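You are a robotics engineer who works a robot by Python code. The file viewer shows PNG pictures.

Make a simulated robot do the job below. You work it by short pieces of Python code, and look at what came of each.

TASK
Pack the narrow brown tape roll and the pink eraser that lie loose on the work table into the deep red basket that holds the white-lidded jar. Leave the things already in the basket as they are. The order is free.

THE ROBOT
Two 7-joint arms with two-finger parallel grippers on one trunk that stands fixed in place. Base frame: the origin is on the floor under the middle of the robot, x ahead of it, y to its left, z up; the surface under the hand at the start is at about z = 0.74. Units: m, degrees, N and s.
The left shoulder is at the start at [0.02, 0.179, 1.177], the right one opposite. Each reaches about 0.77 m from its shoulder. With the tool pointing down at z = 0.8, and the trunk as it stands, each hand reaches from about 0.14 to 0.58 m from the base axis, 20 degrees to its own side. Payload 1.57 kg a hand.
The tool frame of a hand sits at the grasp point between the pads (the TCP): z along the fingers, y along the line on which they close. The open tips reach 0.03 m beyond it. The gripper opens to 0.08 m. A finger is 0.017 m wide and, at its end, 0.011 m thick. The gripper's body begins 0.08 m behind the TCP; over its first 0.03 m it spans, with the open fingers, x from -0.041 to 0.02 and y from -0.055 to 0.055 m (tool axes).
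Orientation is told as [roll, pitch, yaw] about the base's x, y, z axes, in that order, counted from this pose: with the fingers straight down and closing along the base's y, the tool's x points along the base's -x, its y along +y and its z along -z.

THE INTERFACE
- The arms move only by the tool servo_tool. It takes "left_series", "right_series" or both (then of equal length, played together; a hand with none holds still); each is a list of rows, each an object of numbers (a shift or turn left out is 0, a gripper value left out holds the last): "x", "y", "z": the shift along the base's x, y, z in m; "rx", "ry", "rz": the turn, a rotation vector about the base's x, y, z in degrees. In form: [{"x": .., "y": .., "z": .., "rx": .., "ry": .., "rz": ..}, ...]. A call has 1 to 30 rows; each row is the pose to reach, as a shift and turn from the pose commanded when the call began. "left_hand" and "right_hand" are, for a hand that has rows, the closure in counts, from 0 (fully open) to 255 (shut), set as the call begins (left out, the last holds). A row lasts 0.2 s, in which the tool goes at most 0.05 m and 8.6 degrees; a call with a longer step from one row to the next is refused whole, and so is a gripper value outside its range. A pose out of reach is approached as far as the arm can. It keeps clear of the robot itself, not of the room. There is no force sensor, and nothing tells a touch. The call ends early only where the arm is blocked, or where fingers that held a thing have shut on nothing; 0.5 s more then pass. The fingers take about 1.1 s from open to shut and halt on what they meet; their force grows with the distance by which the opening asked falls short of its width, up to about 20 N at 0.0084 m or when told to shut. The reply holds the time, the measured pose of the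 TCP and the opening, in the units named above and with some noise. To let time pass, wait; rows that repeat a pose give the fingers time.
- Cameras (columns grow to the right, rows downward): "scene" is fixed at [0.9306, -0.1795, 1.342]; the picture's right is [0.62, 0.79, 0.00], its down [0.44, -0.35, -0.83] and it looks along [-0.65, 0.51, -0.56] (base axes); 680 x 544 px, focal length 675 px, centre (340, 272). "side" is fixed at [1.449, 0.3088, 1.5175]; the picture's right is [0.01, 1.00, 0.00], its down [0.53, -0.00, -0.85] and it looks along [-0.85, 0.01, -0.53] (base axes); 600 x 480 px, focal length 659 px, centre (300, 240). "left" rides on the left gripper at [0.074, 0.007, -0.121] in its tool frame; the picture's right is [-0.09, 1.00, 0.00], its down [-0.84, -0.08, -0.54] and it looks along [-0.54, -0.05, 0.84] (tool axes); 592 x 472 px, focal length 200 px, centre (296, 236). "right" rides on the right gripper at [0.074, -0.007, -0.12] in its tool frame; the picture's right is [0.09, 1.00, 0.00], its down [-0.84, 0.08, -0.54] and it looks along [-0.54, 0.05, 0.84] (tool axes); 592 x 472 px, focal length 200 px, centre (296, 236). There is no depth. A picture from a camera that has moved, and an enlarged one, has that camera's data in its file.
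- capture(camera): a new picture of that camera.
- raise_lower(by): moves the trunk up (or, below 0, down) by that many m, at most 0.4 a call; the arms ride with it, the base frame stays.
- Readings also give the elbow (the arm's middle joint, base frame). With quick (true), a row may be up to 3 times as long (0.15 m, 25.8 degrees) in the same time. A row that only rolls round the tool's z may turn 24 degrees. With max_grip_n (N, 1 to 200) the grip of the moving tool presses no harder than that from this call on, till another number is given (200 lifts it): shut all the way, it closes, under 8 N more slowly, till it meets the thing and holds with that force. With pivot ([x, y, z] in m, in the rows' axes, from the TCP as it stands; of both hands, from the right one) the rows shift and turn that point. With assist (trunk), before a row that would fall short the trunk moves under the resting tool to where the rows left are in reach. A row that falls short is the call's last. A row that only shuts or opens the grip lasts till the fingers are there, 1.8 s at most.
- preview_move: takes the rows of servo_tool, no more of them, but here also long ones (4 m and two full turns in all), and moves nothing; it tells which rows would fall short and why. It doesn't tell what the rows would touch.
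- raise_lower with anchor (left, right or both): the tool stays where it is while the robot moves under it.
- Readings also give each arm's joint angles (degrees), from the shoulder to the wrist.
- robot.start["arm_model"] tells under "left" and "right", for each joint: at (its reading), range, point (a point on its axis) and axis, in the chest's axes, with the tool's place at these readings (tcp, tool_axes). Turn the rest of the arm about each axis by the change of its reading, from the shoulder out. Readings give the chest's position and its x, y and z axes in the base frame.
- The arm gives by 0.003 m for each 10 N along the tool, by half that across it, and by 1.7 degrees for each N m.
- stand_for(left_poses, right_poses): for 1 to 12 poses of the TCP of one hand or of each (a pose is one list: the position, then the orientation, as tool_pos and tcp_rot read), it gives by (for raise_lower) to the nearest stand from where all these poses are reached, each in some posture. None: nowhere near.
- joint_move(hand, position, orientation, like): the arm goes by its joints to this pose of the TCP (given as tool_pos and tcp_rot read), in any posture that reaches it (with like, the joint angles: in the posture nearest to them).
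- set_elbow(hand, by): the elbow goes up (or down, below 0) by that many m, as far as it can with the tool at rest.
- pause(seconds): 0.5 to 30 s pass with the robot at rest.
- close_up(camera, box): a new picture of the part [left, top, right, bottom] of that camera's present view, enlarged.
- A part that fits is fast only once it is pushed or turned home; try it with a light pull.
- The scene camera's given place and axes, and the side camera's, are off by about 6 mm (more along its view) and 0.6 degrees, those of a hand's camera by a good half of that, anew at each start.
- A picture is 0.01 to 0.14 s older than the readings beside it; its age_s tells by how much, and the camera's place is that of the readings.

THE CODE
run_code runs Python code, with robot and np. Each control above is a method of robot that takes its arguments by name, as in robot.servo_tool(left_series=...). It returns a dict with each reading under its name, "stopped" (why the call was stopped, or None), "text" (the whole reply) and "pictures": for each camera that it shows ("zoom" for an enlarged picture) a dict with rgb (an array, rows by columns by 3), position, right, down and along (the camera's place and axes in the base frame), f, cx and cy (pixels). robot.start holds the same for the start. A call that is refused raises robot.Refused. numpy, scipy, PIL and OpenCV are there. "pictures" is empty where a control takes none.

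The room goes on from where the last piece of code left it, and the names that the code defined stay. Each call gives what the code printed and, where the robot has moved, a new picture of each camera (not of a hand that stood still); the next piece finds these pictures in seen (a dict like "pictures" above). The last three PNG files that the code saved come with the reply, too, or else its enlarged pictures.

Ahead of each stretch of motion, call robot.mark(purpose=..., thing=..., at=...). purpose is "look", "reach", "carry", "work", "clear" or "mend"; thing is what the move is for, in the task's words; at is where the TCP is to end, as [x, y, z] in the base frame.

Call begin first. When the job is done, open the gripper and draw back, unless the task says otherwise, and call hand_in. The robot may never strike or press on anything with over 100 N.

Request:
begin()

```text
The code runs in /workdir/runs/start0.
time_s: 0.0
left_tool_pos: [0.348, 0.3722, 1.0402]
left_tcp_rot: [0.0, 0.0, 0.0]
left_grip_width: 0.0799
left_joint angles: [54.1, 72.8, -31.8, 104.8, 85.8, -115.2, 25.9]
left_elbow: [0.1174, 0.4529, 1.1391]
right_tool_pos: [0.4498, 0.0395, 1.0895]
right_tcp_rot: [0.0, -0.1, 0.0]
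right_grip_width: 0.0799
right_joint angles: [94.7, 4.0, -70.7, 66.9, -93.5, 109.9, -116.9]
right_elbow: [0.3096, -0.1698, 1.211]
trunk travel left (down, up): [-0.231, 0.339]
chest position: [-0.0013, -0.0, 1.1774]
chest axes: [[1.0, 0.0, 0.0], [0.0, 1.0, 0.0], [0.0, 0.0, 1.0]]
at 0 s; pictures: scene, right, left, side
```

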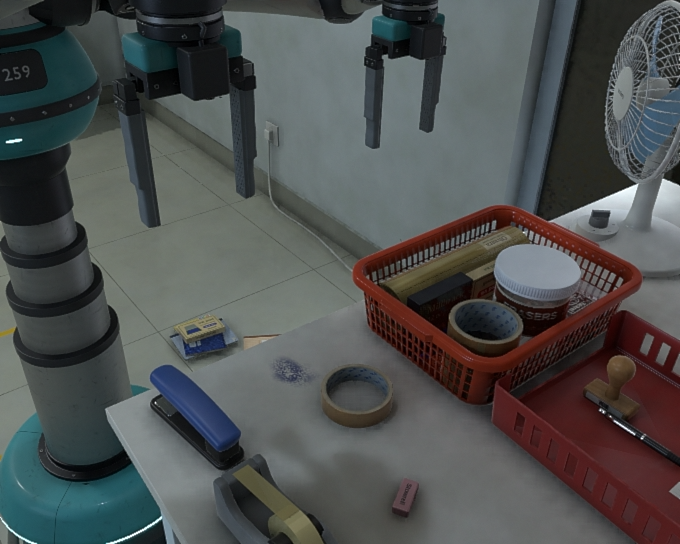

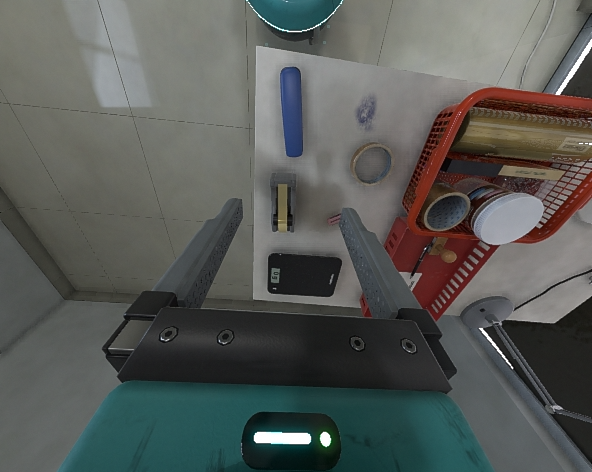

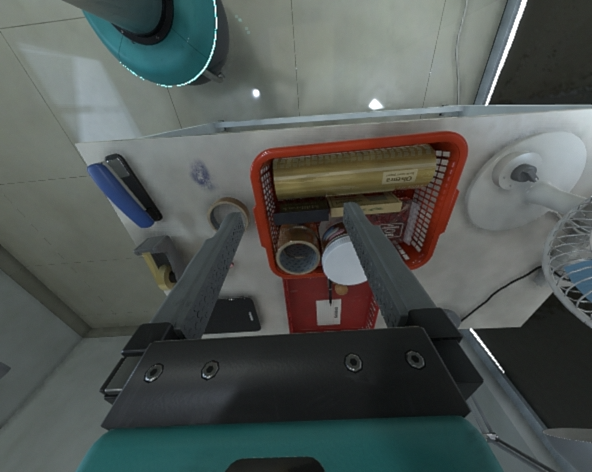

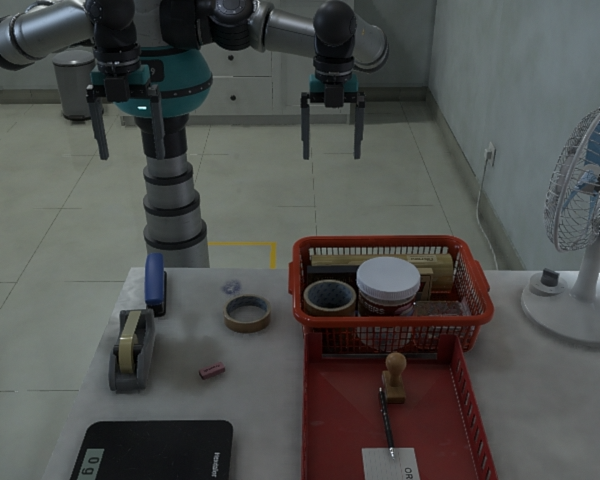

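```python
from PIL import Image
S=robot.start
print(S.keys())
for k,p in S['pictures'].items():
    print(k,{a:(np.round(b,4).tolist() if a!='rgb' else b.shape) for a,b in p.items()})
print(S['arm_model'])
z1=robot.close_up(camera='scene',box=[340,180,660,436])
z2=robot.close_up(camera='side',box=[280,210,505,390])
z3=robot.close_up(camera='left',box=[240,115,480,305])
```

```text
dict_keys(['stopped', 'text', 'time_s', 'left_tool_pos', 'left_tcp_rot', 'left_grip_width', 'left_joint angles', 'left_elbow', 'right_tool_pos', 'right_tcp_rot', 'right_grip_width', 'right_joint angles', 'right_elbow', 'trunk travel left (down, up)', 'chest position', 'chest axes', 'pictures', 'arm_model'])
scene {'position': [0.9306, -0.1795, 1.342], 'right': [0.6173, 0.7867, 0.0], 'down': [0.4421, -0.3469, -0.8272], 'along': [-0.6508, 0.5106, -0.5619], 'f': 675.1, 'cx': 340.0, 'cy': 272.0, 'age_s': 0.095, 'rgb': (544, 680, 3)}
right {'position': [0.3762, 0.032, 1.2117], 'right': [-0.0924, 0.9958, -0.0013], 'down': [0.836, 0.0783, 0.543], 'along': [0.5408, 0.0491, -0.8397], 'f': 200.5, 'cx': 296.0, 'cy': 236.0, 'age_s': 0.036, 'rgb': (472, 592, 3)}
left {'position': [0.2737, 0.3802, 1.1597], 'right': [0.0923, 0.9958, 0.0017], 'down': [0.837, -0.0786, 0.5415], 'along': [0.5393, -0.0485, -0.8407], 'f': 200.5, 'cx': 296.0, 'cy': 236.0, 'age_s': 0.042, 'rgb': (472, 592, 3)}
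side {'position': [1.449, 0.3088, 1.5175], 'right': [0.0082, 1.0, 0.0], 'down': [0.5257, -0.0043, -0.8506], 'along': [-0.8506, 0.007, -0.5258], 'f': 659.4, 'cx': 300.0, 'cy': 240.0, 'age_s': 0.096, 'rgb': (480, 600, 3)}
{'left': {'at': [54.1, 72.79, -31.76, 104.84, 85.76, -115.17, 25.89], 'range': [[-66.0, 170.0], [-23.0, 147.0], [-147.0, 147.0], [2.0, 144.0], [-164.0, 164.0], [-115.0, 115.0], [-172.0, 172.0]], 'point': [[0.02, 0.1132, 0.0], [0.02, 0.1792, 0.0], [0.0409, 0.2627, -0.0152], [0.1154, 0.453, -0.0394], [0.1986, 0.444, -0.0047], [0.3474, 0.3718, 0.073], [0.3474, 0.3718, 0.018]], 'axis': [[0.0, -1.0, 0.0], [0.5864, 0.0, 0.81], [-0.2397, -0.9552, 0.1735], [0.3492, -0.2516, -0.9026], [-0.8143, 0.3951, -0.4252], [-0.4366, -0.8997, 0.0], [0.0, 0.0, 1.0]], 'slides': [False, False, False, False, False, False, False], 'tcp': [0.3474, 0.3718, -0.137], 'tool_axes': [[-1.0, -0.0001, 0.0], [-0.0001, 1.0, 0.0], [0.0, 0.0, -1.0]]}, 'right': {'at': [94.67, 4.02, -70.68, 66.9, -93.48, 109.91, -116.94], 'range': [[-66.0, 170.0], [-23.0, 147.0], [-147.0, 147.0], [2.0, 144.0], [-164.0, 164.0], [-115.0, 115.0], [-172.0, 172.0]], 'point': [[0.02, -0.1132, 0.0], [0.02, -0.1792, 0.0], [0.1069, -0.1854, 0.0071], [0.3106, -0.173, 0.0331], [0.3727, -0.1132, 0.0608], [0.4506, 0.0401, 0.123], [0.4506, 0.04, 0.068]], 'axis': [[0.0, -1.0, 0.0], [0.0815, 0.0, -0.9967], [0.9942, -0.0702, 0.0813], [-0.1, -0.33, 0.9387], [0.426, 0.8384, 0.3401], [-0.8915, 0.4531, -0.0004], [0.0001, -0.0006, -1.0]], 'slides': [False, False, False, False, False, False, False], 'tcp': [0.4506, 0.0399, -0.087], 'tool_axes': [[-1.0, 0.0001, -0.0001], [0.0001, 1.0, -0.0006], [0.0001, -0.0006, -1.0]]}}
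at 0 s; pictures: 002_zoom.png, 003_zoom.png, 004_zoom.png
```

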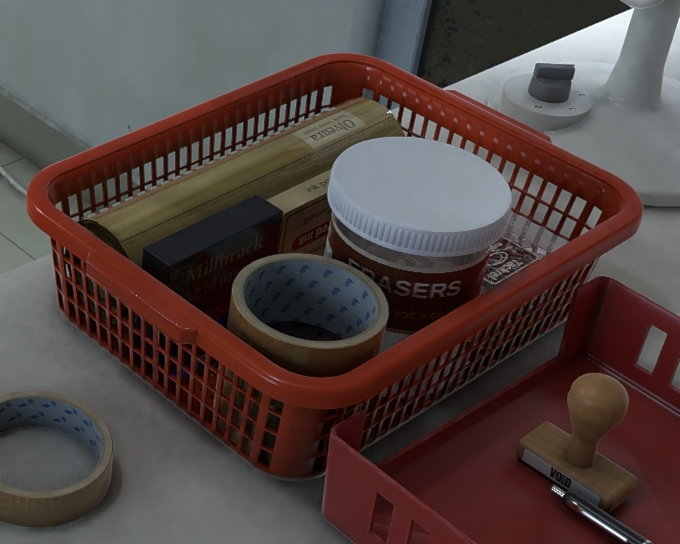

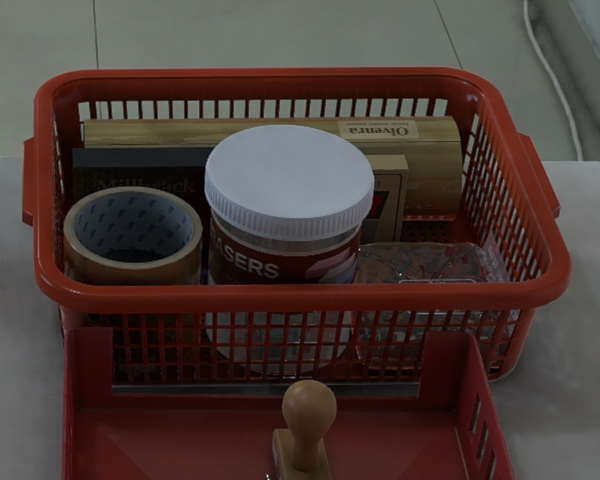

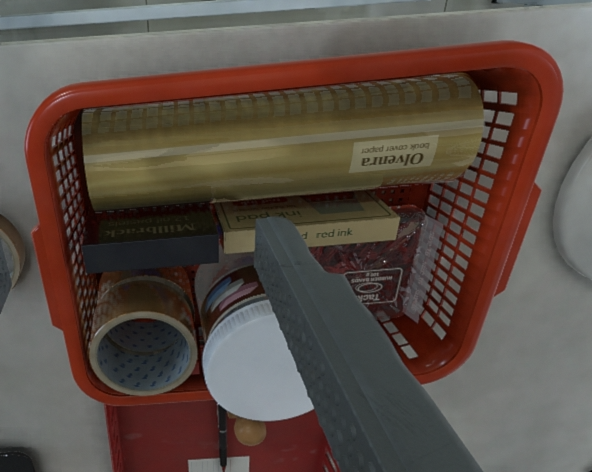

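```python
z4=robot.close_up(camera='right',box=[400,80,592,260])
z5=robot.close_up(camera='left',box=[350,160,470,280])
z6=robot.close_up(camera='side',box=[400,260,500,350])
```

```text
at 0 s; pictures: 005_zoom.png, 006_zoom.png, 007_zoom.png
```

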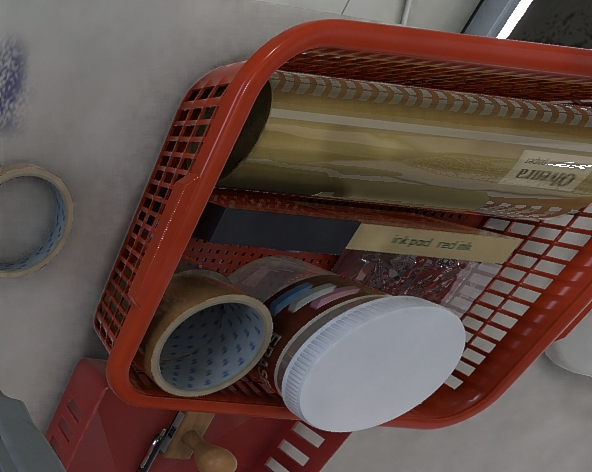

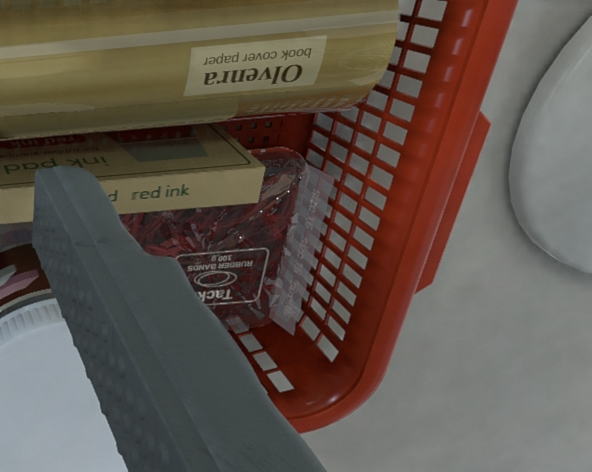

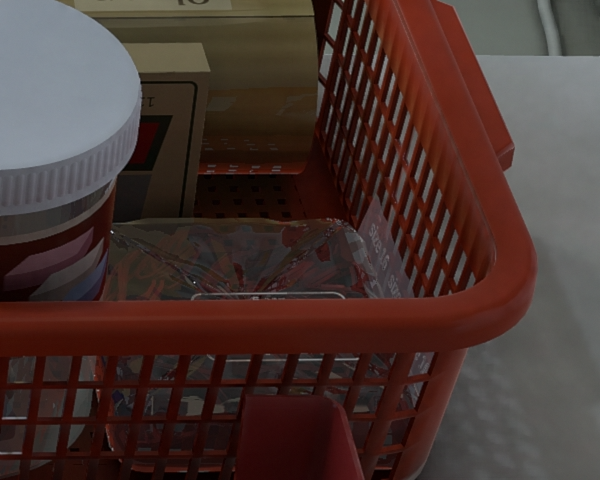

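```python
z7=robot.close_up(camera='scene',box=[290,350,490,530])
z8=robot.close_up(camera='side',box=[175,280,305,390])
z9=robot.close_up(camera='right',box=[310,130,430,240])
```

```text
at 0 s; pictures: 008_zoom.png, 009_zoom.png, 010_zoom.png
```

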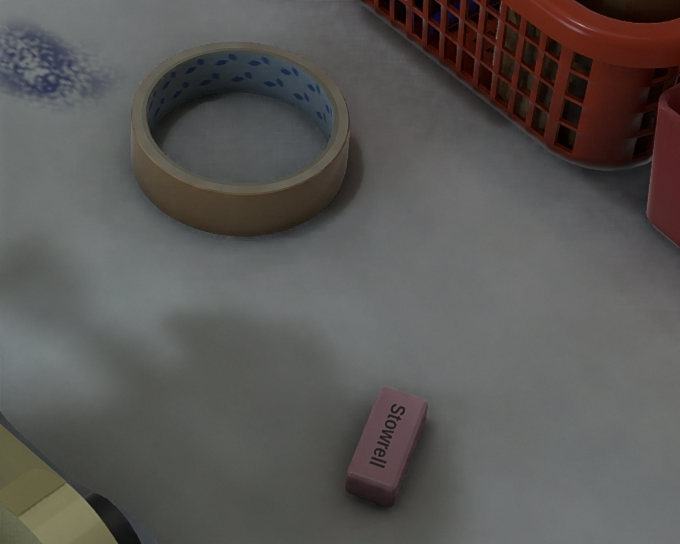

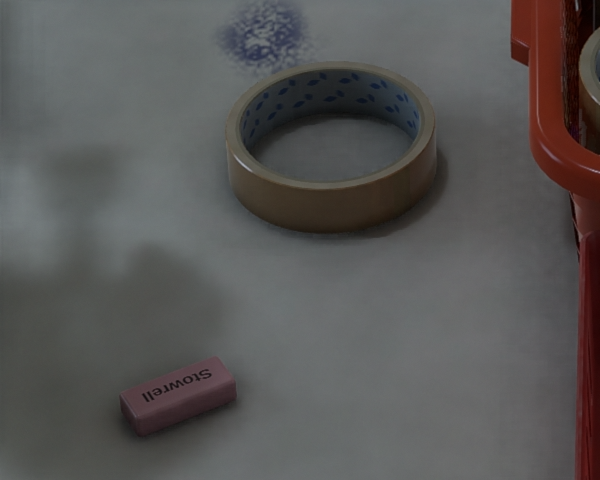

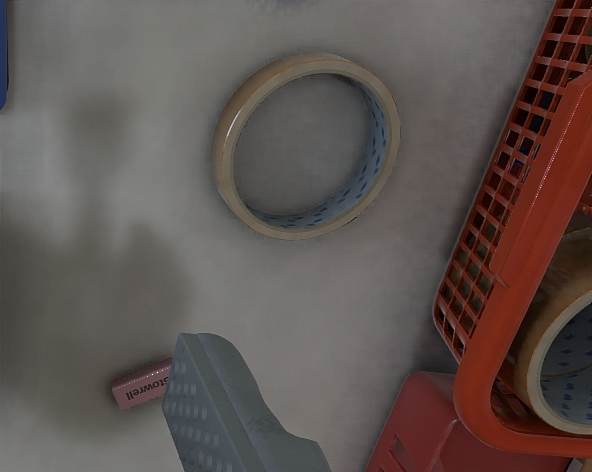

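```python
def P(z): 
    return z['pictures']['zoom'] if 'pictures' in z else z
def ray(p,u,v):
    p=P(p)
    d=np.array(p['along'])+np.array(p['right'])*(u-p['cx'])/p['f']+np.array(p['down'])*(v-p['cy'])/p['f']
    return np.array(p['position']),d/np.linalg.norm(d)
def onz(p,u,v,z):
    o,d=ray(p,u,v); return o+d*(z-o[2])/d[2]
def tri(*obs):
    A=np.zeros((3,3));b=np.zeros(3);R=[]
    for p,u,v in obs:
        o,d=ray(p,u,v);M=np.eye(3)-np.outer(d,d);A+=M;b+=M@o;R.append((o,M))
    x=np.linalg.solve(A,b)
    return np.round(x,4),[round(float(np.linalg.norm(M@(x-o))),4) for o,M in R]
def proj(p,X):
    p=P(p);d=np.array(X)-np.array(p['position'])
    w=d@np.array(p['along'])
    return np.array([p['cx']+p['f']*(d@np.array(p['right']))/w,p['cy']+p['f']*(d@np.array(p['down']))/w]).T
print('tape top ctr',tri((z7,241,118),(z8,331,125),(z9,310,150)))
print('eraser top ctr',tri((z7,387,438),(z8,177,388)))
print('eraser corners',tri((z7,384,387),(z8,217,357)),tri((z7,428,401),(z8,235,380)),tri((z7,393,491),(z8,135,420),(z9,121,410)),tri((z7,347,473),(z8,120,394),(z9,112,387)))
print('lid',tri((z1,420,183),(z2,290,171),(z4,382,368)))
print('wide tape top',tri((z1,310,298),(z2,133,226),(z3,143,353),(z4,212,345)))
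print('inkpad top corner far(+x,+y)',tri((z6,210,71),(z5,259,203),(z4,504,264)))
print('inkpad top corner (-x,+y)',tri((z6,202,43),(z5,265,167),(z4,522,237)))
print('black top corner (+x,-y)',tri((z1,168,266),(z2,73,167),(z3,86,272),(z4,209,241)))
for zz in (0.76,0.765):
    print(zz,[np.round(onz(z8,*q,zz),4) for q in [(226,130),(436,120),(331,61),(331,189)]])
    print(zz,[np.round(onz(z7,*q,zz),4) for q in [(131,120),(350,118),(241,42),(241,194)]])
```

```text
tape top ctr (array([0.4666, 0.2134, 0.7568]), [0.002, 0.005, 0.0033])
eraser top ctr (array([0.6065, 0.1643, 0.7369]), [0.0017, 0.0017])
eraser corners (array([0.5896, 0.1784, 0.7374]), [0.0018, 0.0018]) (array([0.604 , 0.1866, 0.738 ]), [0.0022, 0.0022]) (array([0.6319, 0.1472, 0.7459]), [0.003, 0.0052, 0.0038]) (array([0.6167, 0.1394, 0.7454]), [0.0028, 0.0053, 0.0041])
lid (array([0.5207, 0.4656, 0.868 ]), [0.0057, 0.006, 0.0017])
wide tape top (array([0.5311, 0.3624, 0.8349]), [0.0044, 0.0064, 0.0034, 0.002])
inkpad top corner far(+x,+y) (array([0.4515, 0.5589, 0.8242]), [0.0044, 0.0021, 0.004])
inkpad top corner (-x,+y) (array([0.4329, 0.559 , 0.8228]), [0.005, 0.0031, 0.0049])
black top corner (+x,-y) (array([0.454 , 0.325 , 0.8285]), [0.0039, 0.0063, 0.0027, 0.0021])
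0.76 [array([0.47  , 0.1733, 0.76  ]), array([0.4637, 0.2629, 0.76  ]), array([0.4208, 0.2152, 0.76  ]), array([0.5102, 0.2206, 0.76  ])]
0.76 [array([0.4433, 0.1731, 0.76  ]), array([0.497 , 0.2435, 0.76  ]), array([0.4346, 0.2377, 0.76  ]), array([0.5021, 0.1823, 0.76  ])]
0.765 [array([0.4764, 0.1742, 0.765 ]), array([0.4702, 0.2632, 0.765 ]), array([0.4275, 0.2158, 0.765 ]), array([0.5164, 0.2212, 0.765 ])]
0.765 [array([0.4475, 0.1701, 0.765 ]), array([0.5008, 0.2398, 0.765 ]), array([0.4388, 0.2341, 0.765 ]), array([0.5058, 0.1792, 0.765 ])]
at 0 s; pictures: none, as the robot has not moved
```

```python
f1=robot.close_up(camera='scene',box=[120,130,270,250])
f2=robot.close_up(camera='scene',box=[340,80,460,176])
f3=robot.close_up(camera='side',box=[80,100,180,180])
f4=robot.close_up(camera='side',box=[280,100,380,180])
import cv2
def save(name,arrs):
    Image.fromarray(np.hstack(arrs).astype(np.uint8)).save(name)
def bright(a,g=0.65): return (255*(np.asarray(a)/255.)**g).astype(np.uint8)
def tipsof(t):
    t=np.array(t);return [t+[sx*0.0085,sy*w,-0.03] for sx in(-1,1) for sy in(-1,1) for w in (0.04,0.051)]
def draw(p,pts,col=(0,255,0),img=None,r=2):
    im=bright(P(p)['rgb']).copy() if img is None else img
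    for X in pts:
        u,v=proj(p,X);cv2.circle(im,(int(round(u)),int(round(v))),r,col,-1)
    return im
save('a.png',[draw(f1,tipsof(S['right_tool_pos'])),draw(f2,tipsof(S['left_tool_pos']))])
save('b.png',[draw(f3,tipsof(S['right_tool_pos'])),draw(f4,tipsof(S['left_tool_pos']))])
```

```text
at 0 s; pictures: a.png, b.png
```

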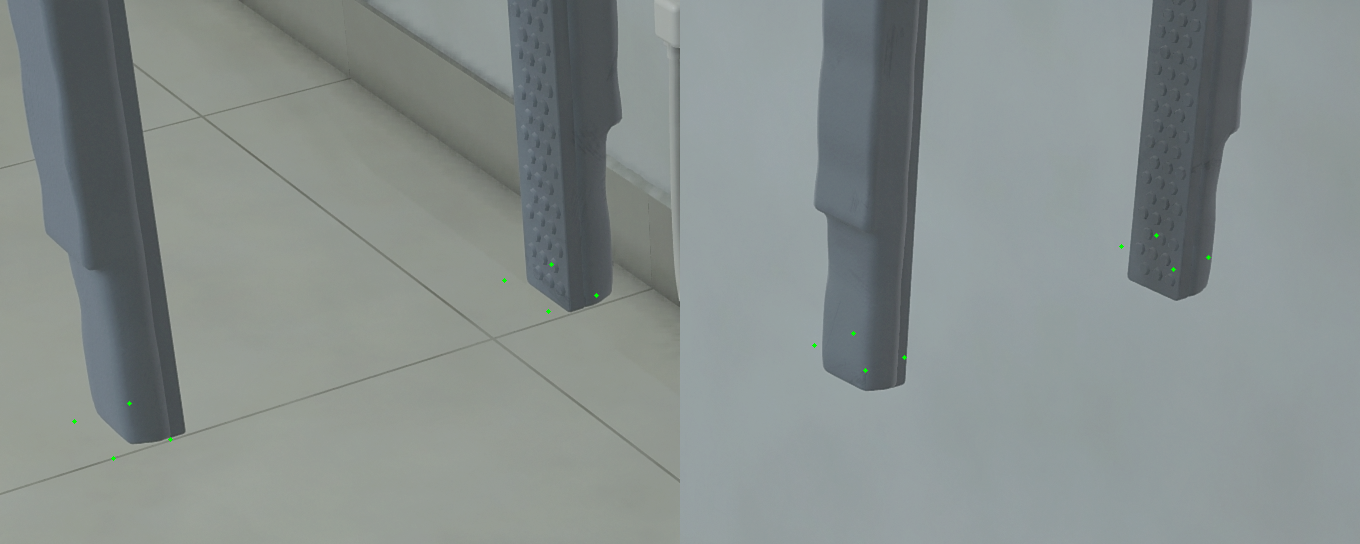

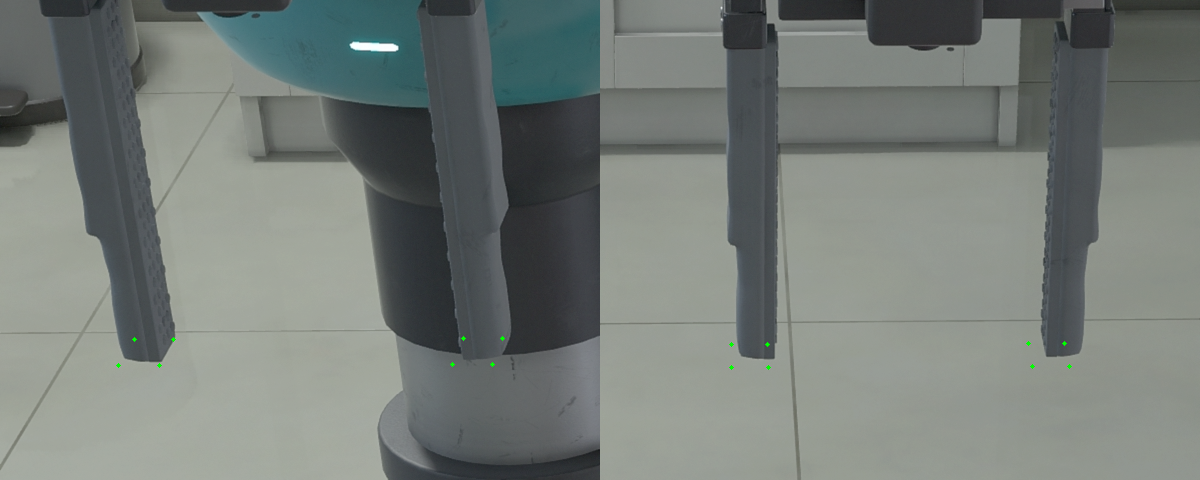

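```python
g1=robot.close_up(camera='right',box=[210,160,380,295])
g2=robot.close_up(camera='left',box=[205,160,375,295])
save('a.png',[draw(g1,tipsof(S['right_tool_pos']),r=1),draw(g2,tipsof(S['left_tool_pos']),r=1)])
g3=robot.close_up(camera='right',box=[230,30,390,158])
g4=robot.close_up(camera='left',box=[60,120,220,248])
save('b.png',[bright(P(g3)['rgb']),bright(P(g4)['rgb'])])
g5=robot.close_up(camera='scene',box=[90,330,330,522])
g6=robot.close_up(camera='side',box=[110,240,260,360])
save('c.png',[bright(P(g5)['rgb'])[:480],bright(P(g6)['rgb'])])
```

```text
at 0 s; pictures: a.png, b.png, c.png
```

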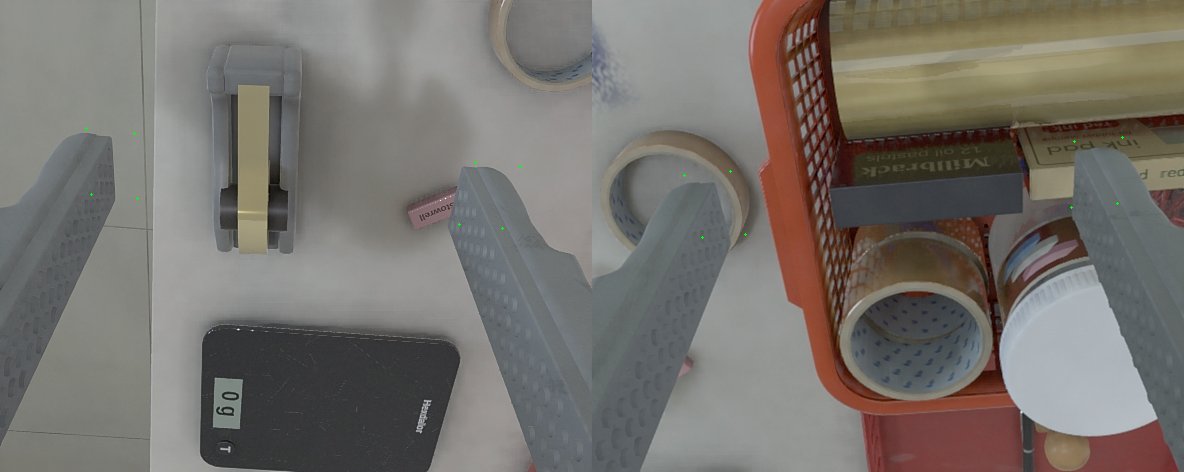

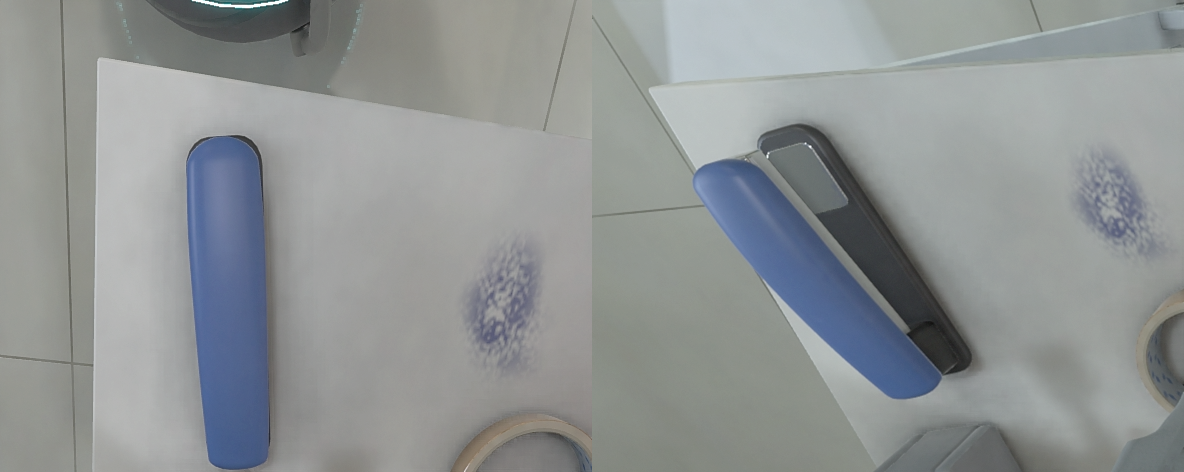

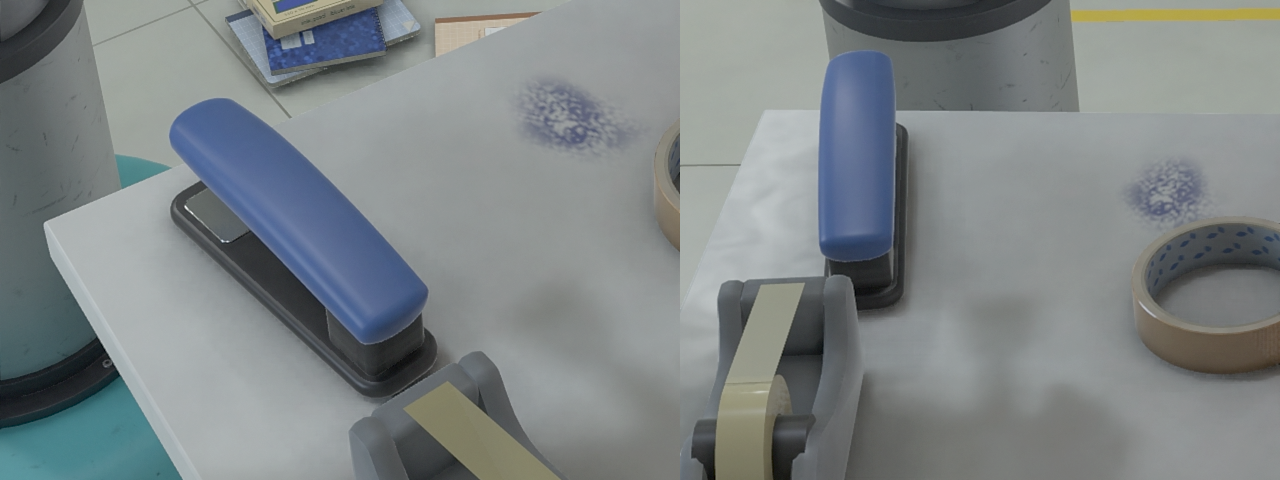

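```python
from scipy.optimize import least_squares
from scipy.spatial.transform import Rotation as Rot
cams=['scene','side','left','right']
def camof(p):
    p=P(p)
    if 'cam' in p: return p['cam']
    return min(cams,key=lambda c:np.linalg.norm(np.array(S['pictures'][c]['position'])-np.array(p['position'])))
def corr(p,C):
    p=P(p);c=C[camof(p)]
    M=np.array([p['right'],p['down'],p['along']]).T
    M2=M@Rot.from_rotvec(c[3:]).as_matrix()
    q=dict(p);q['position']=np.array(p['position'])+M@c[:3];q['right'],q['down'],q['along']=M2.T
    q['cam']=camof(p)
    return q
Rr=np.array(S['right_tool_pos']);Ll=np.array(S['left_tool_pos'])
def tp(T,sx,sy,w=0.04): return T+[sx*0.0085,sy*w,-0.03]
known=[(f1,185,432,tp(Rr,1,-1)),(f1,570,311,tp(Rr,1,1)),(f1,527,281,tp(Rr,-1,1)),
(f2,905-680,383,tp(Ll,1,-1)),(f2,1176-680,300,tp(Ll,1,1)),(f2,1128-680,277,tp(Ll,-1,1)),
(f3,162,361,tp(Rr,1,-1)),(f3,175,338,tp(Rr,-1,-1)),(f3,464,360,tp(Rr,1,1)),
(f4,175,358,tp(Ll,1,-1)),(f4,446,356,tp(Ll,1,1)),
(g1,111,137,tp(Rr,-1,-1)),(g1,115,197,tp(Rr,1,-1)),(g1,463,167,tp(Rr,-1,1)),(g1,449,226,tp(Rr,1,1)),
(g2,715-592,183,tp(Ll,-1,-1)),(g2,731-592,243,tp(Ll,1,-1)),(g2,1076-592,152,tp(Ll,-1,1)),(g2,1072-592,214,tp(Ll,1,1))]
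LM={
'corner':[(g3,98,58),(g4,649-592,88),(g5,45,222),(g6,764-680,110)],
'blot':[(g3,503,304),(g4,1110-592,200),(g5,566,118),(g6,1167-680,192)],
'disp1':[(g5,404,408),(g6,761-680,285),(g1,239,86)],
'disp2':[(g5,447,382),(g6,805-680,283),(g1,269,86)],
'e1':[(z7,384,387),(z8,217,357)],'e2':[(z7,428,401),(z8,235,380)],
'e3':[(z7,393,491),(z8,135,420),(z9,121,410)],'e4':[(z7,347,473),(z8,120,394),(z9,112,387)],
'ink1':[(z6,210,71),(z5,259,203),(z4,504,264)],'ink2':[(z6,202,43),(z5,265,167),(z4,522,237)],
'blk1':[(z1,168,266),(z2,73,167),(z3,86,272),(z4,209,241)],
'blk2':[(z1,143,248),(z2,73,148),(z3,83,245),(z4,225,208)],
'blk3':[(z1,282,211),(z3,219,262),(z4,345,249)],
'blk4':[(z1,257,195),(z3,217,234),(z4,361,223)],
'stamp':[(z1,598,402),(z2,309,405),(z3,250,431),(z4,216,466)],
}
def unpack(x): return {c:x[6*i:6*i+6] for i,c in enumerate(cams)}
def res(x):
    C=unpack(x);r=[]
    for c in cams:
        k=1 if c in('scene','side') else 0.6
        r+=list(C[c][:3]/(k*np.array([0.004,0.004,0.008])))+list(C[c][3:]/(k*np.radians(0.45)))
    def e(p,u,v,X,s):
        o,d=ray(corr(p,C),u,v);return list(np.cross(d,X-o)/s)
    for p,u,v,X in known: r+=e(p,u,v,X,0.001)
    for i,(n,ob) in enumerate(LM.items()):
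        for p,u,v in ob: r+=e(p,u,v,x[24+3*i:27+3*i],0.001 if n not in('blot','stamp') else 0.002)
    r.append((x[24+2]-x[27+2])/0.001)
    return np.array(r)
x0=np.concatenate([np.zeros(24)]+[tri(*ob)[0] for ob in LM.values()])
sol=least_squares(res,x0,loss='soft_l1',x_scale=0.005)
C=unpack(sol.x)
for c in cams: print(c,np.round(C[c][:3]*1000,1),np.round(np.degrees(C[c][3:]),2))
def T(*obs): return tri(*[(corr(p,C),u,v) for p,u,v in obs])
def Z(p,u,v,z): return np.round(onz(corr(p,C),u,v,z),4)
for n,ob in LM.items(): print(n,T(*ob))
for p,u,v,X in known:
    o,d=ray(corr(p,C),u,v);print(camof(p),round(np.linalg.norm(np.cross(d,X-o))*1000,1),end='; ')
```

```text
scene [-5.2  2.6 -6.7] [ 0.37  0.42 -1.07]
side [-2.7  0.9  5.9] [-0.06 -0.06  0.38]
left [ 1.2 -2.6  5.3] [ 0.05  0.07 -0.09]
right [ 3.4 -0.7  2.4] [-0.01  0.13  0.2 ]
corner (array([ 0.2951, -0.0403,  0.7386]), [0.0005, 0.0, 0.0003, 0.0005])
blot (array([0.3735, 0.1769, 0.739 ]), [0.0007, 0.0016, 0.0012, 0.0003])
disp1 (array([0.5175, 0.0122, 0.7953]), [0.0002, 0.0002, 0.0004])
disp2 (array([0.516 , 0.0307, 0.7947]), [0.0003, 0.0003, 0.0001])
e1 (array([0.5986, 0.1761, 0.7477]), [0.0, 0.0])
e2 (array([0.6129, 0.1843, 0.7484]), [0.0003, 0.0003])
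e3 (array([0.6332, 0.1484, 0.7479]), [0.0002, 0.0002, 0.0001])
e4 (array([0.6181, 0.1407, 0.7473]), [0.0004, 0.0001, 0.0004])
ink1 (array([0.4512, 0.557 , 0.8235]), [0.0002, 0.0003, 0.0004])
ink2 (array([0.4327, 0.5571, 0.8222]), [0.0005, 0.0007, 0.0008])
blk1 (array([0.4535, 0.326 , 0.8295]), [0.0003, 0.0002, 0.0003, 0.0005])
blk2 (array([0.4309, 0.3266, 0.8294]), [0.0004, 0.0005, 0.0009, 0.001])
blk3 (array([0.4524, 0.4261, 0.8295]), [0.0008, 0.0015, 0.002])
blk4 (array([0.4317, 0.425 , 0.83  ]), [0.0004, 0.0008, 0.0005])
stamp (array([0.6672, 0.4602, 0.8041]), [0.0011, 0.001, 0.001, 0.0015])
scene 0.6; scene 1.4; scene 1.5; scene 1.5; scene 0.5; scene 0.3; side 0.5; side 0.9; side 1.7; side 0.8; side 0.9; right 1.1; right 1.1; right 1.1; right 0.8; left 0.9; left 0.9; left 0.7; left 0.8;
at 0 s; pictures: none, as the robot has not moved
```

```python
def fitcirc(obs,x0):
    def r(x):
        out=[]
        th=np.linspace(0,2*np.pi,720)
        pts=np.c_[x[0]+x[3]*np.cos(th),x[1]+x[3]*np.sin(th),np.full_like(th,x[2])]
        for p,uvs in obs:
            q=corr(p,C);uv=proj(q,pts)
            for w in uvs:
                a=uv[:-1];b=uv[1:];t=np.clip(((w-a)*(b-a)).sum(1)/((b-a)**2).sum(1),0,1)
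                out.append(np.min(np.linalg.norm(a+t[:,None]*(b-a)-w,axis=1)))
        return np.array(out)
    s=least_squares(r,x0,x_scale=0.005);return np.round(s.x,4),np.round(np.sqrt(np.mean(s.fun**2)),1)
print('tape outer',fitcirc([(z7,[(131,120),(350,118),(241,42),(241,194)]),(z8,[(226,130),(436,120),(331,61),(331,189)]),(z9,[(401,125),(290,239),(322,60),(219,175)])],[0.47,0.21,0.76,0.045]))
print('tape inner',fitcirc([(z7,[(146,117),(335,118),(241,52),(241,183)]),(z8,[(240,128),(423,121),(331,68),(331,181)]),(z9,[(389,128),(290,228),(322,73),(232,170)])],[0.47,0.21,0.76,0.039]))
print('tape bottom',Z(z7,241,236,0.739),Z(z8,331,232,0.739))
print('lid',fitcirc([(z1,[(329,180),(513,192),(410,136),(430,231)]),(z2,[(206,170),(374,175),(290,125),(290,218)]),(z4,[(465,335),(340,431),(299,390),(420,305)])],[0.52,0.465,0.868,0.05]))
print('wide',fitcirc([(z1,[(231,292),(389,305),(300,253),(320,346)]),(z2,[(64,226),(202,225),(133,186),(133,268)]),(z3,[(88,355),(198,350),(143,311),(143,396)]),(z4,[(273,327),(153,362),(185,396),(230,294)])],[0.53,0.36,0.835,0.045]))
h1=robot.close_up(camera='scene',box=[550,250,650,330])
h2=robot.close_up(camera='right',box=[490,150,592,232])
h3=robot.close_up(camera='left',box=[360,190,440,254])
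save('a.png',[bright(P(h1)['rgb'],0.55)])
save('b.png',[bright(P(h2)['rgb'],0.55),bright(P(h3)['rgb'],0.55)])
save('c.png',[bright(P(z6)['rgb'],0.5),bright(P(z2)['rgb'],0.5)])
```

```text
tape outer (array([0.4696, 0.2135, 0.7619, 0.0445]), np.float64(1.0))
tape inner (array([0.4695, 0.2137, 0.7617, 0.0386]), np.float64(0.9))
tape bottom [0.5048 0.186  0.739 ] [0.5135 0.2153 0.739 ]
lid (array([0.5243, 0.4619, 0.8746, 0.053 ]), np.float64(1.5))
wide (array([0.5316, 0.3629, 0.8374, 0.0445]), np.float64(0.7))
at 0 s; pictures: a.png, b.png, c.png
```

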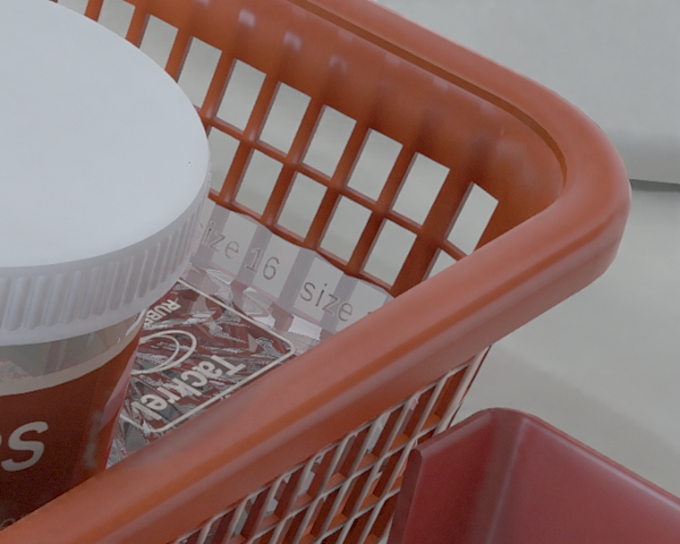

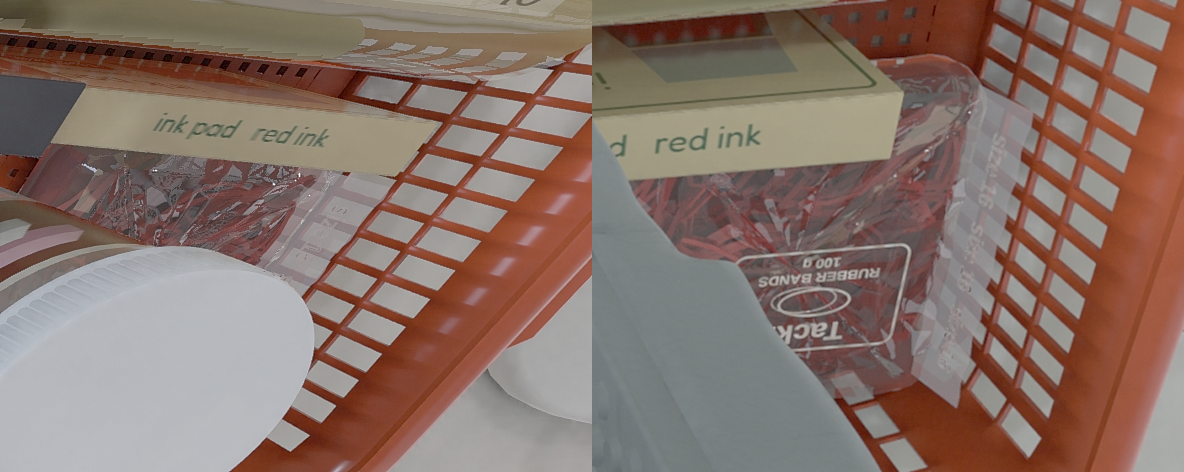

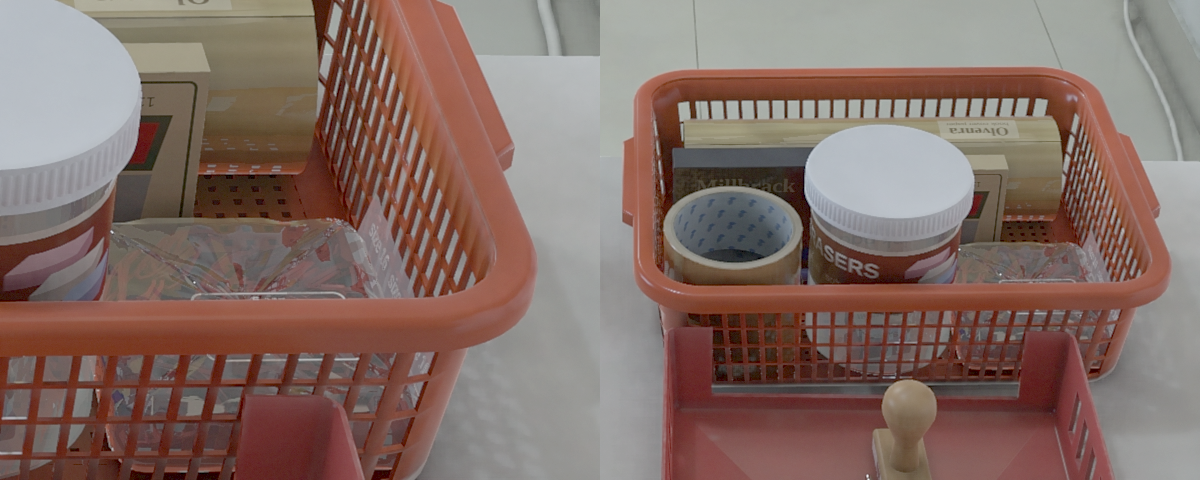

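```python
print('label corner +x+y',T((h1,297,350),(h3,896-592,346)))
print('label corner -x+y',T((z6,345,293),(h3,911-592,244)))
print('label corner +x-y',Z(h1,143,436,0.78),'-x-y',Z(z6,191,294,0.78))
print('flap corner -x',T((z6,375,195),(h3,1033-592,113)))
print('handle +y corners',T((z6,513,148),(z5,432,283)),T((z6,452,8),(z5,490,123)))
# orthographic views
def ortho(p,z,x=(0.30,0.62),y=(0.28,0.70),s=2000):
    q=corr(p,C)
    xs=np.arange(x[0],x[1],1/s);ys=np.arange(y[0],y[1],1/s)
    X,Y=np.meshgrid(xs,ys,indexing='ij')
    uv=proj(q,np.c_[X.ravel(),Y.ravel(),np.full(X.size,z)]).astype(np.float32)
    im=cv2.remap(bright(q['rgb'],0.6),uv[:,0].reshape(X.shape),uv[:,1].reshape(X.shape),cv2.INTER_LINEAR)
    for a in np.arange(np.ceil(x[0]*50)/50,x[1],0.02):
        for b in np.arange(np.ceil(y[0]*50)/50,y[1],0.02):
            cv2.circle(im,(int(round((b-y[0])*s)),int(round((a-x[0])*s))),1,(0,255,0),-1)
        cv2.putText(im,'%.2f'%a,(0,int((a-x[0])*s)+4),0,0.4,(255,255,0),1)
    for b in np.arange(np.ceil(y[0]*50)/50,y[1],0.02): cv2.putText(im,'%.2f'%b,(int((b-y[0])*s)-14,im.shape[0]-4),0,0.4,(255,255,0),1)
    return im
save('a.png',[ortho(z3,0.85),ortho(z2,0.85)])
save('b.png',[ortho(z3,0.78),ortho(z2,0.78)])
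save('c.png',[ortho(z1,0.85),ortho(z4,0.85)])
```

```text
label corner +x+y (array([0.5428, 0.5967, 0.7713]), [0.0012, 0.0012])
label corner -x+y (array([0.5081, 0.5967, 0.7706]), [0.0008, 0.0008])
label corner +x-y [0.5477 0.5317 0.78  ] -x-y [0.5191 0.5424 0.78  ]
flap corner -x (array([0.4639, 0.6164, 0.7789]), [0.0, 0.0])
handle +y corners (array([0.5014, 0.6481, 0.8258]), [0.0001, 0.0001]) (array([0.4193, 0.6474, 0.8268]), [0.0, 0.0])
at 0 s; pictures: a.png, b.png, c.png
```

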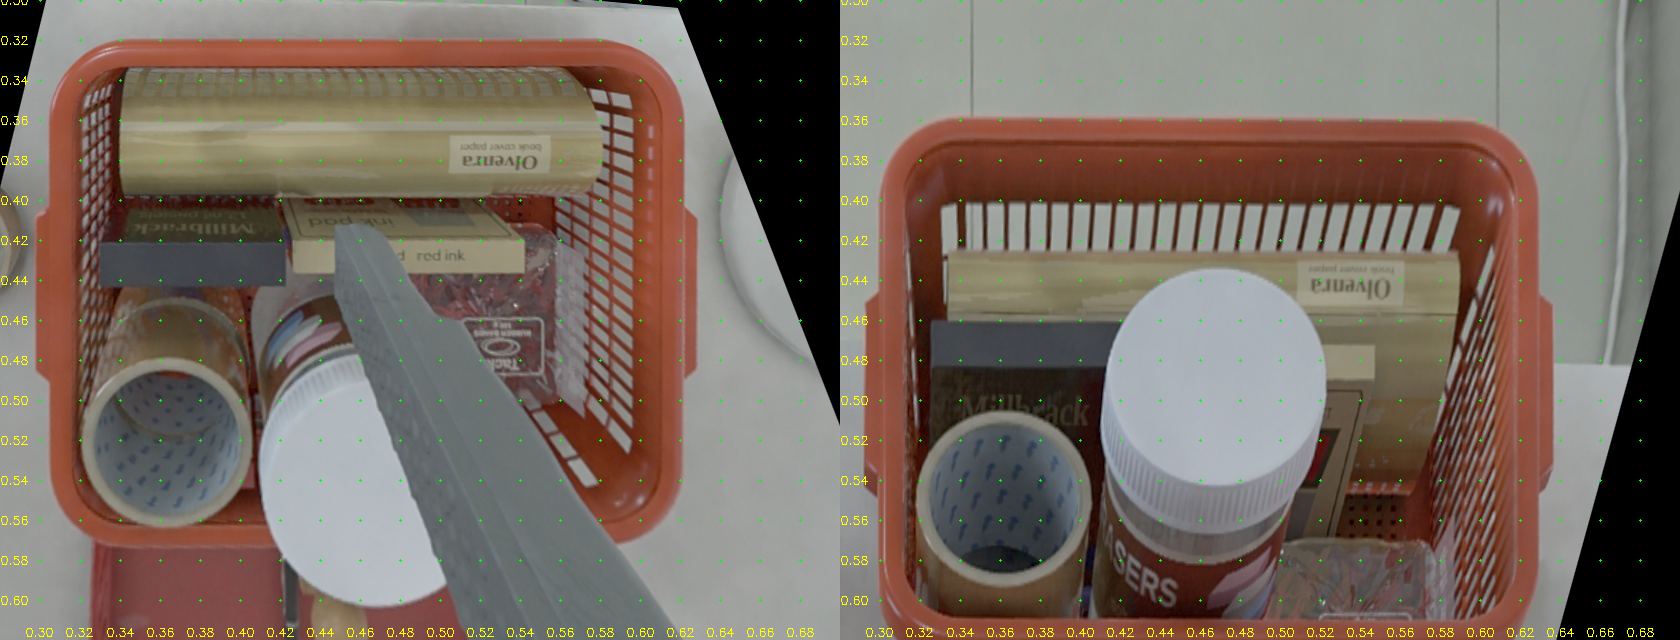

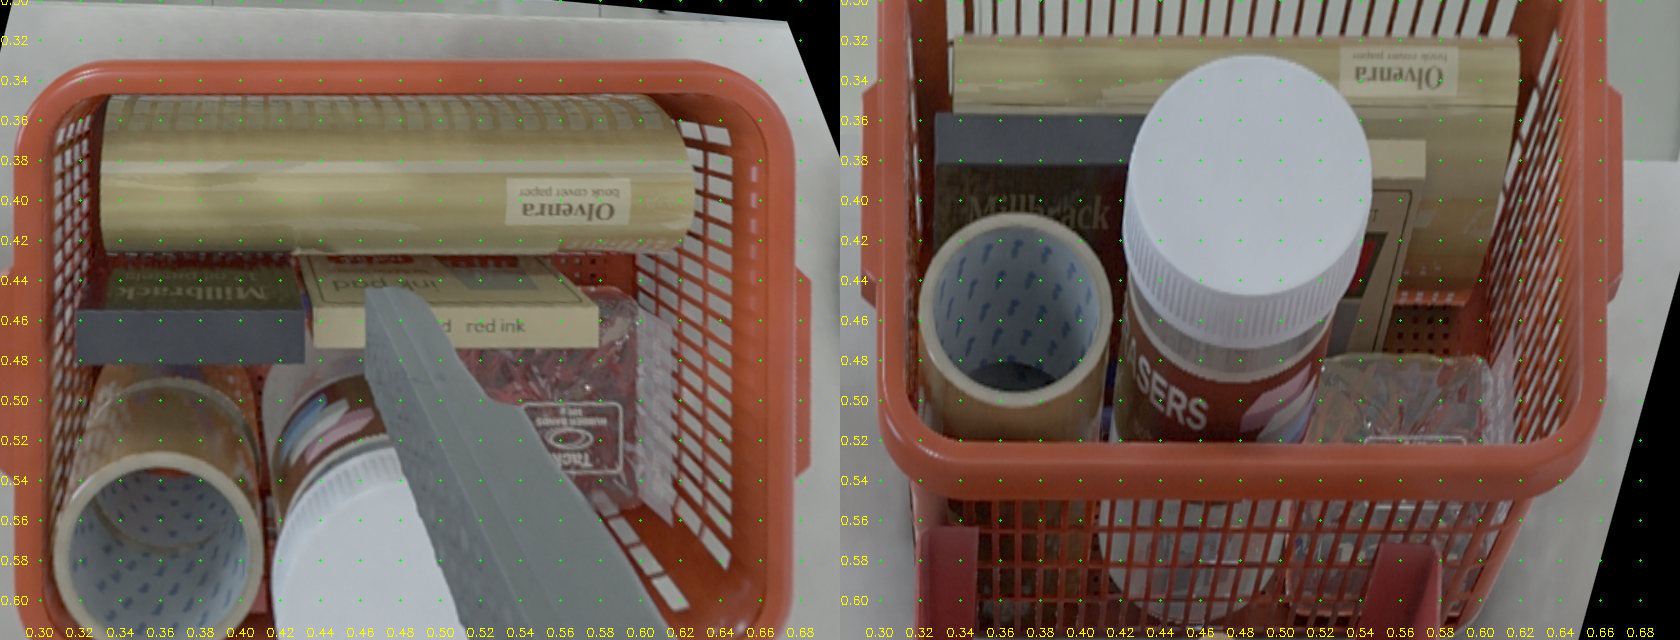

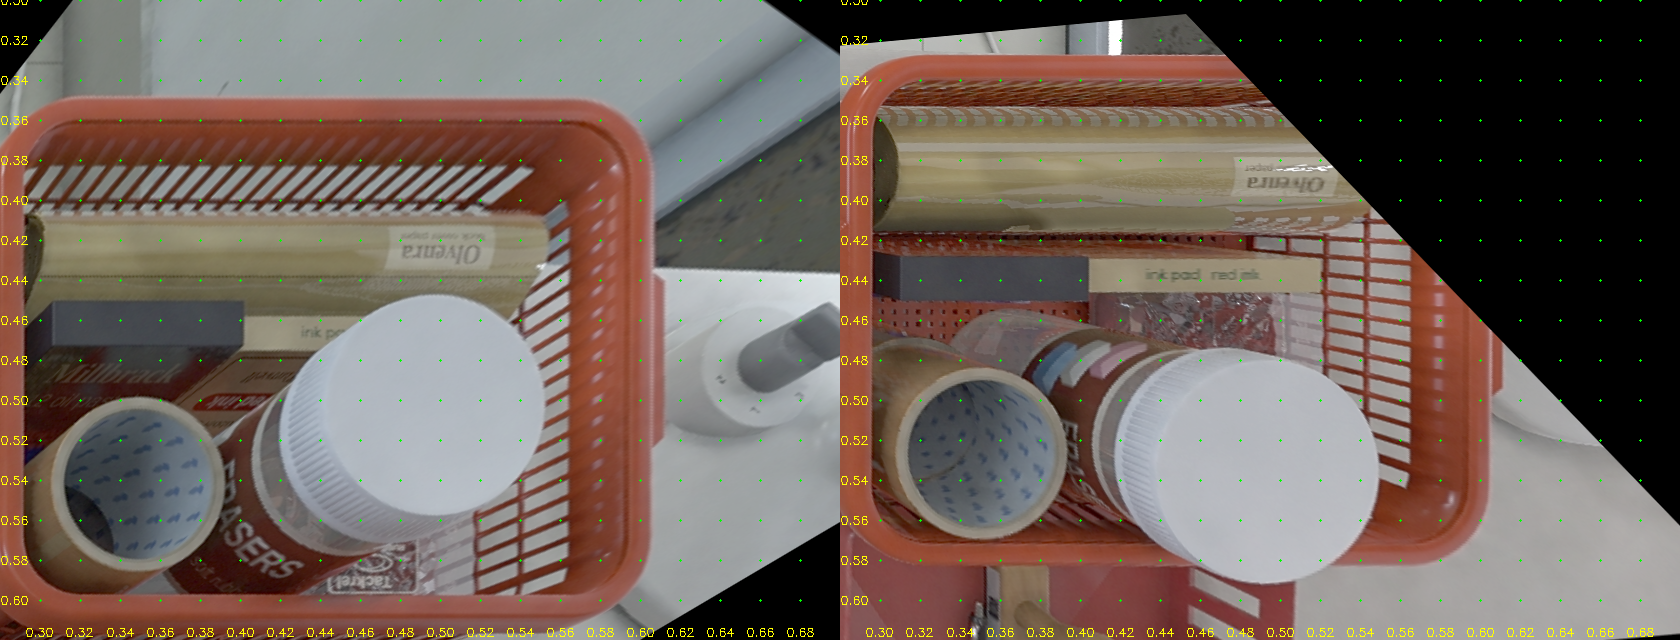

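```python
save('a.png',[ortho(z3,0.833),ortho(z2,0.833)])
save('c.png',[ortho(z1,0.833),ortho(z4,0.833)])
save('b.png',[ortho(z5,0.771,x=(0.42,0.60),y=(0.48,0.66),s=3500),ortho(z6,0.771,x=(0.42,0.60),y=(0.48,0.66),s=3500),ortho(h2,0.771,x=(0.42,0.60),y=(0.48,0.66),s=3500)])
```

```text
at 0 s; pictures: a.png, c.png, b.png
```

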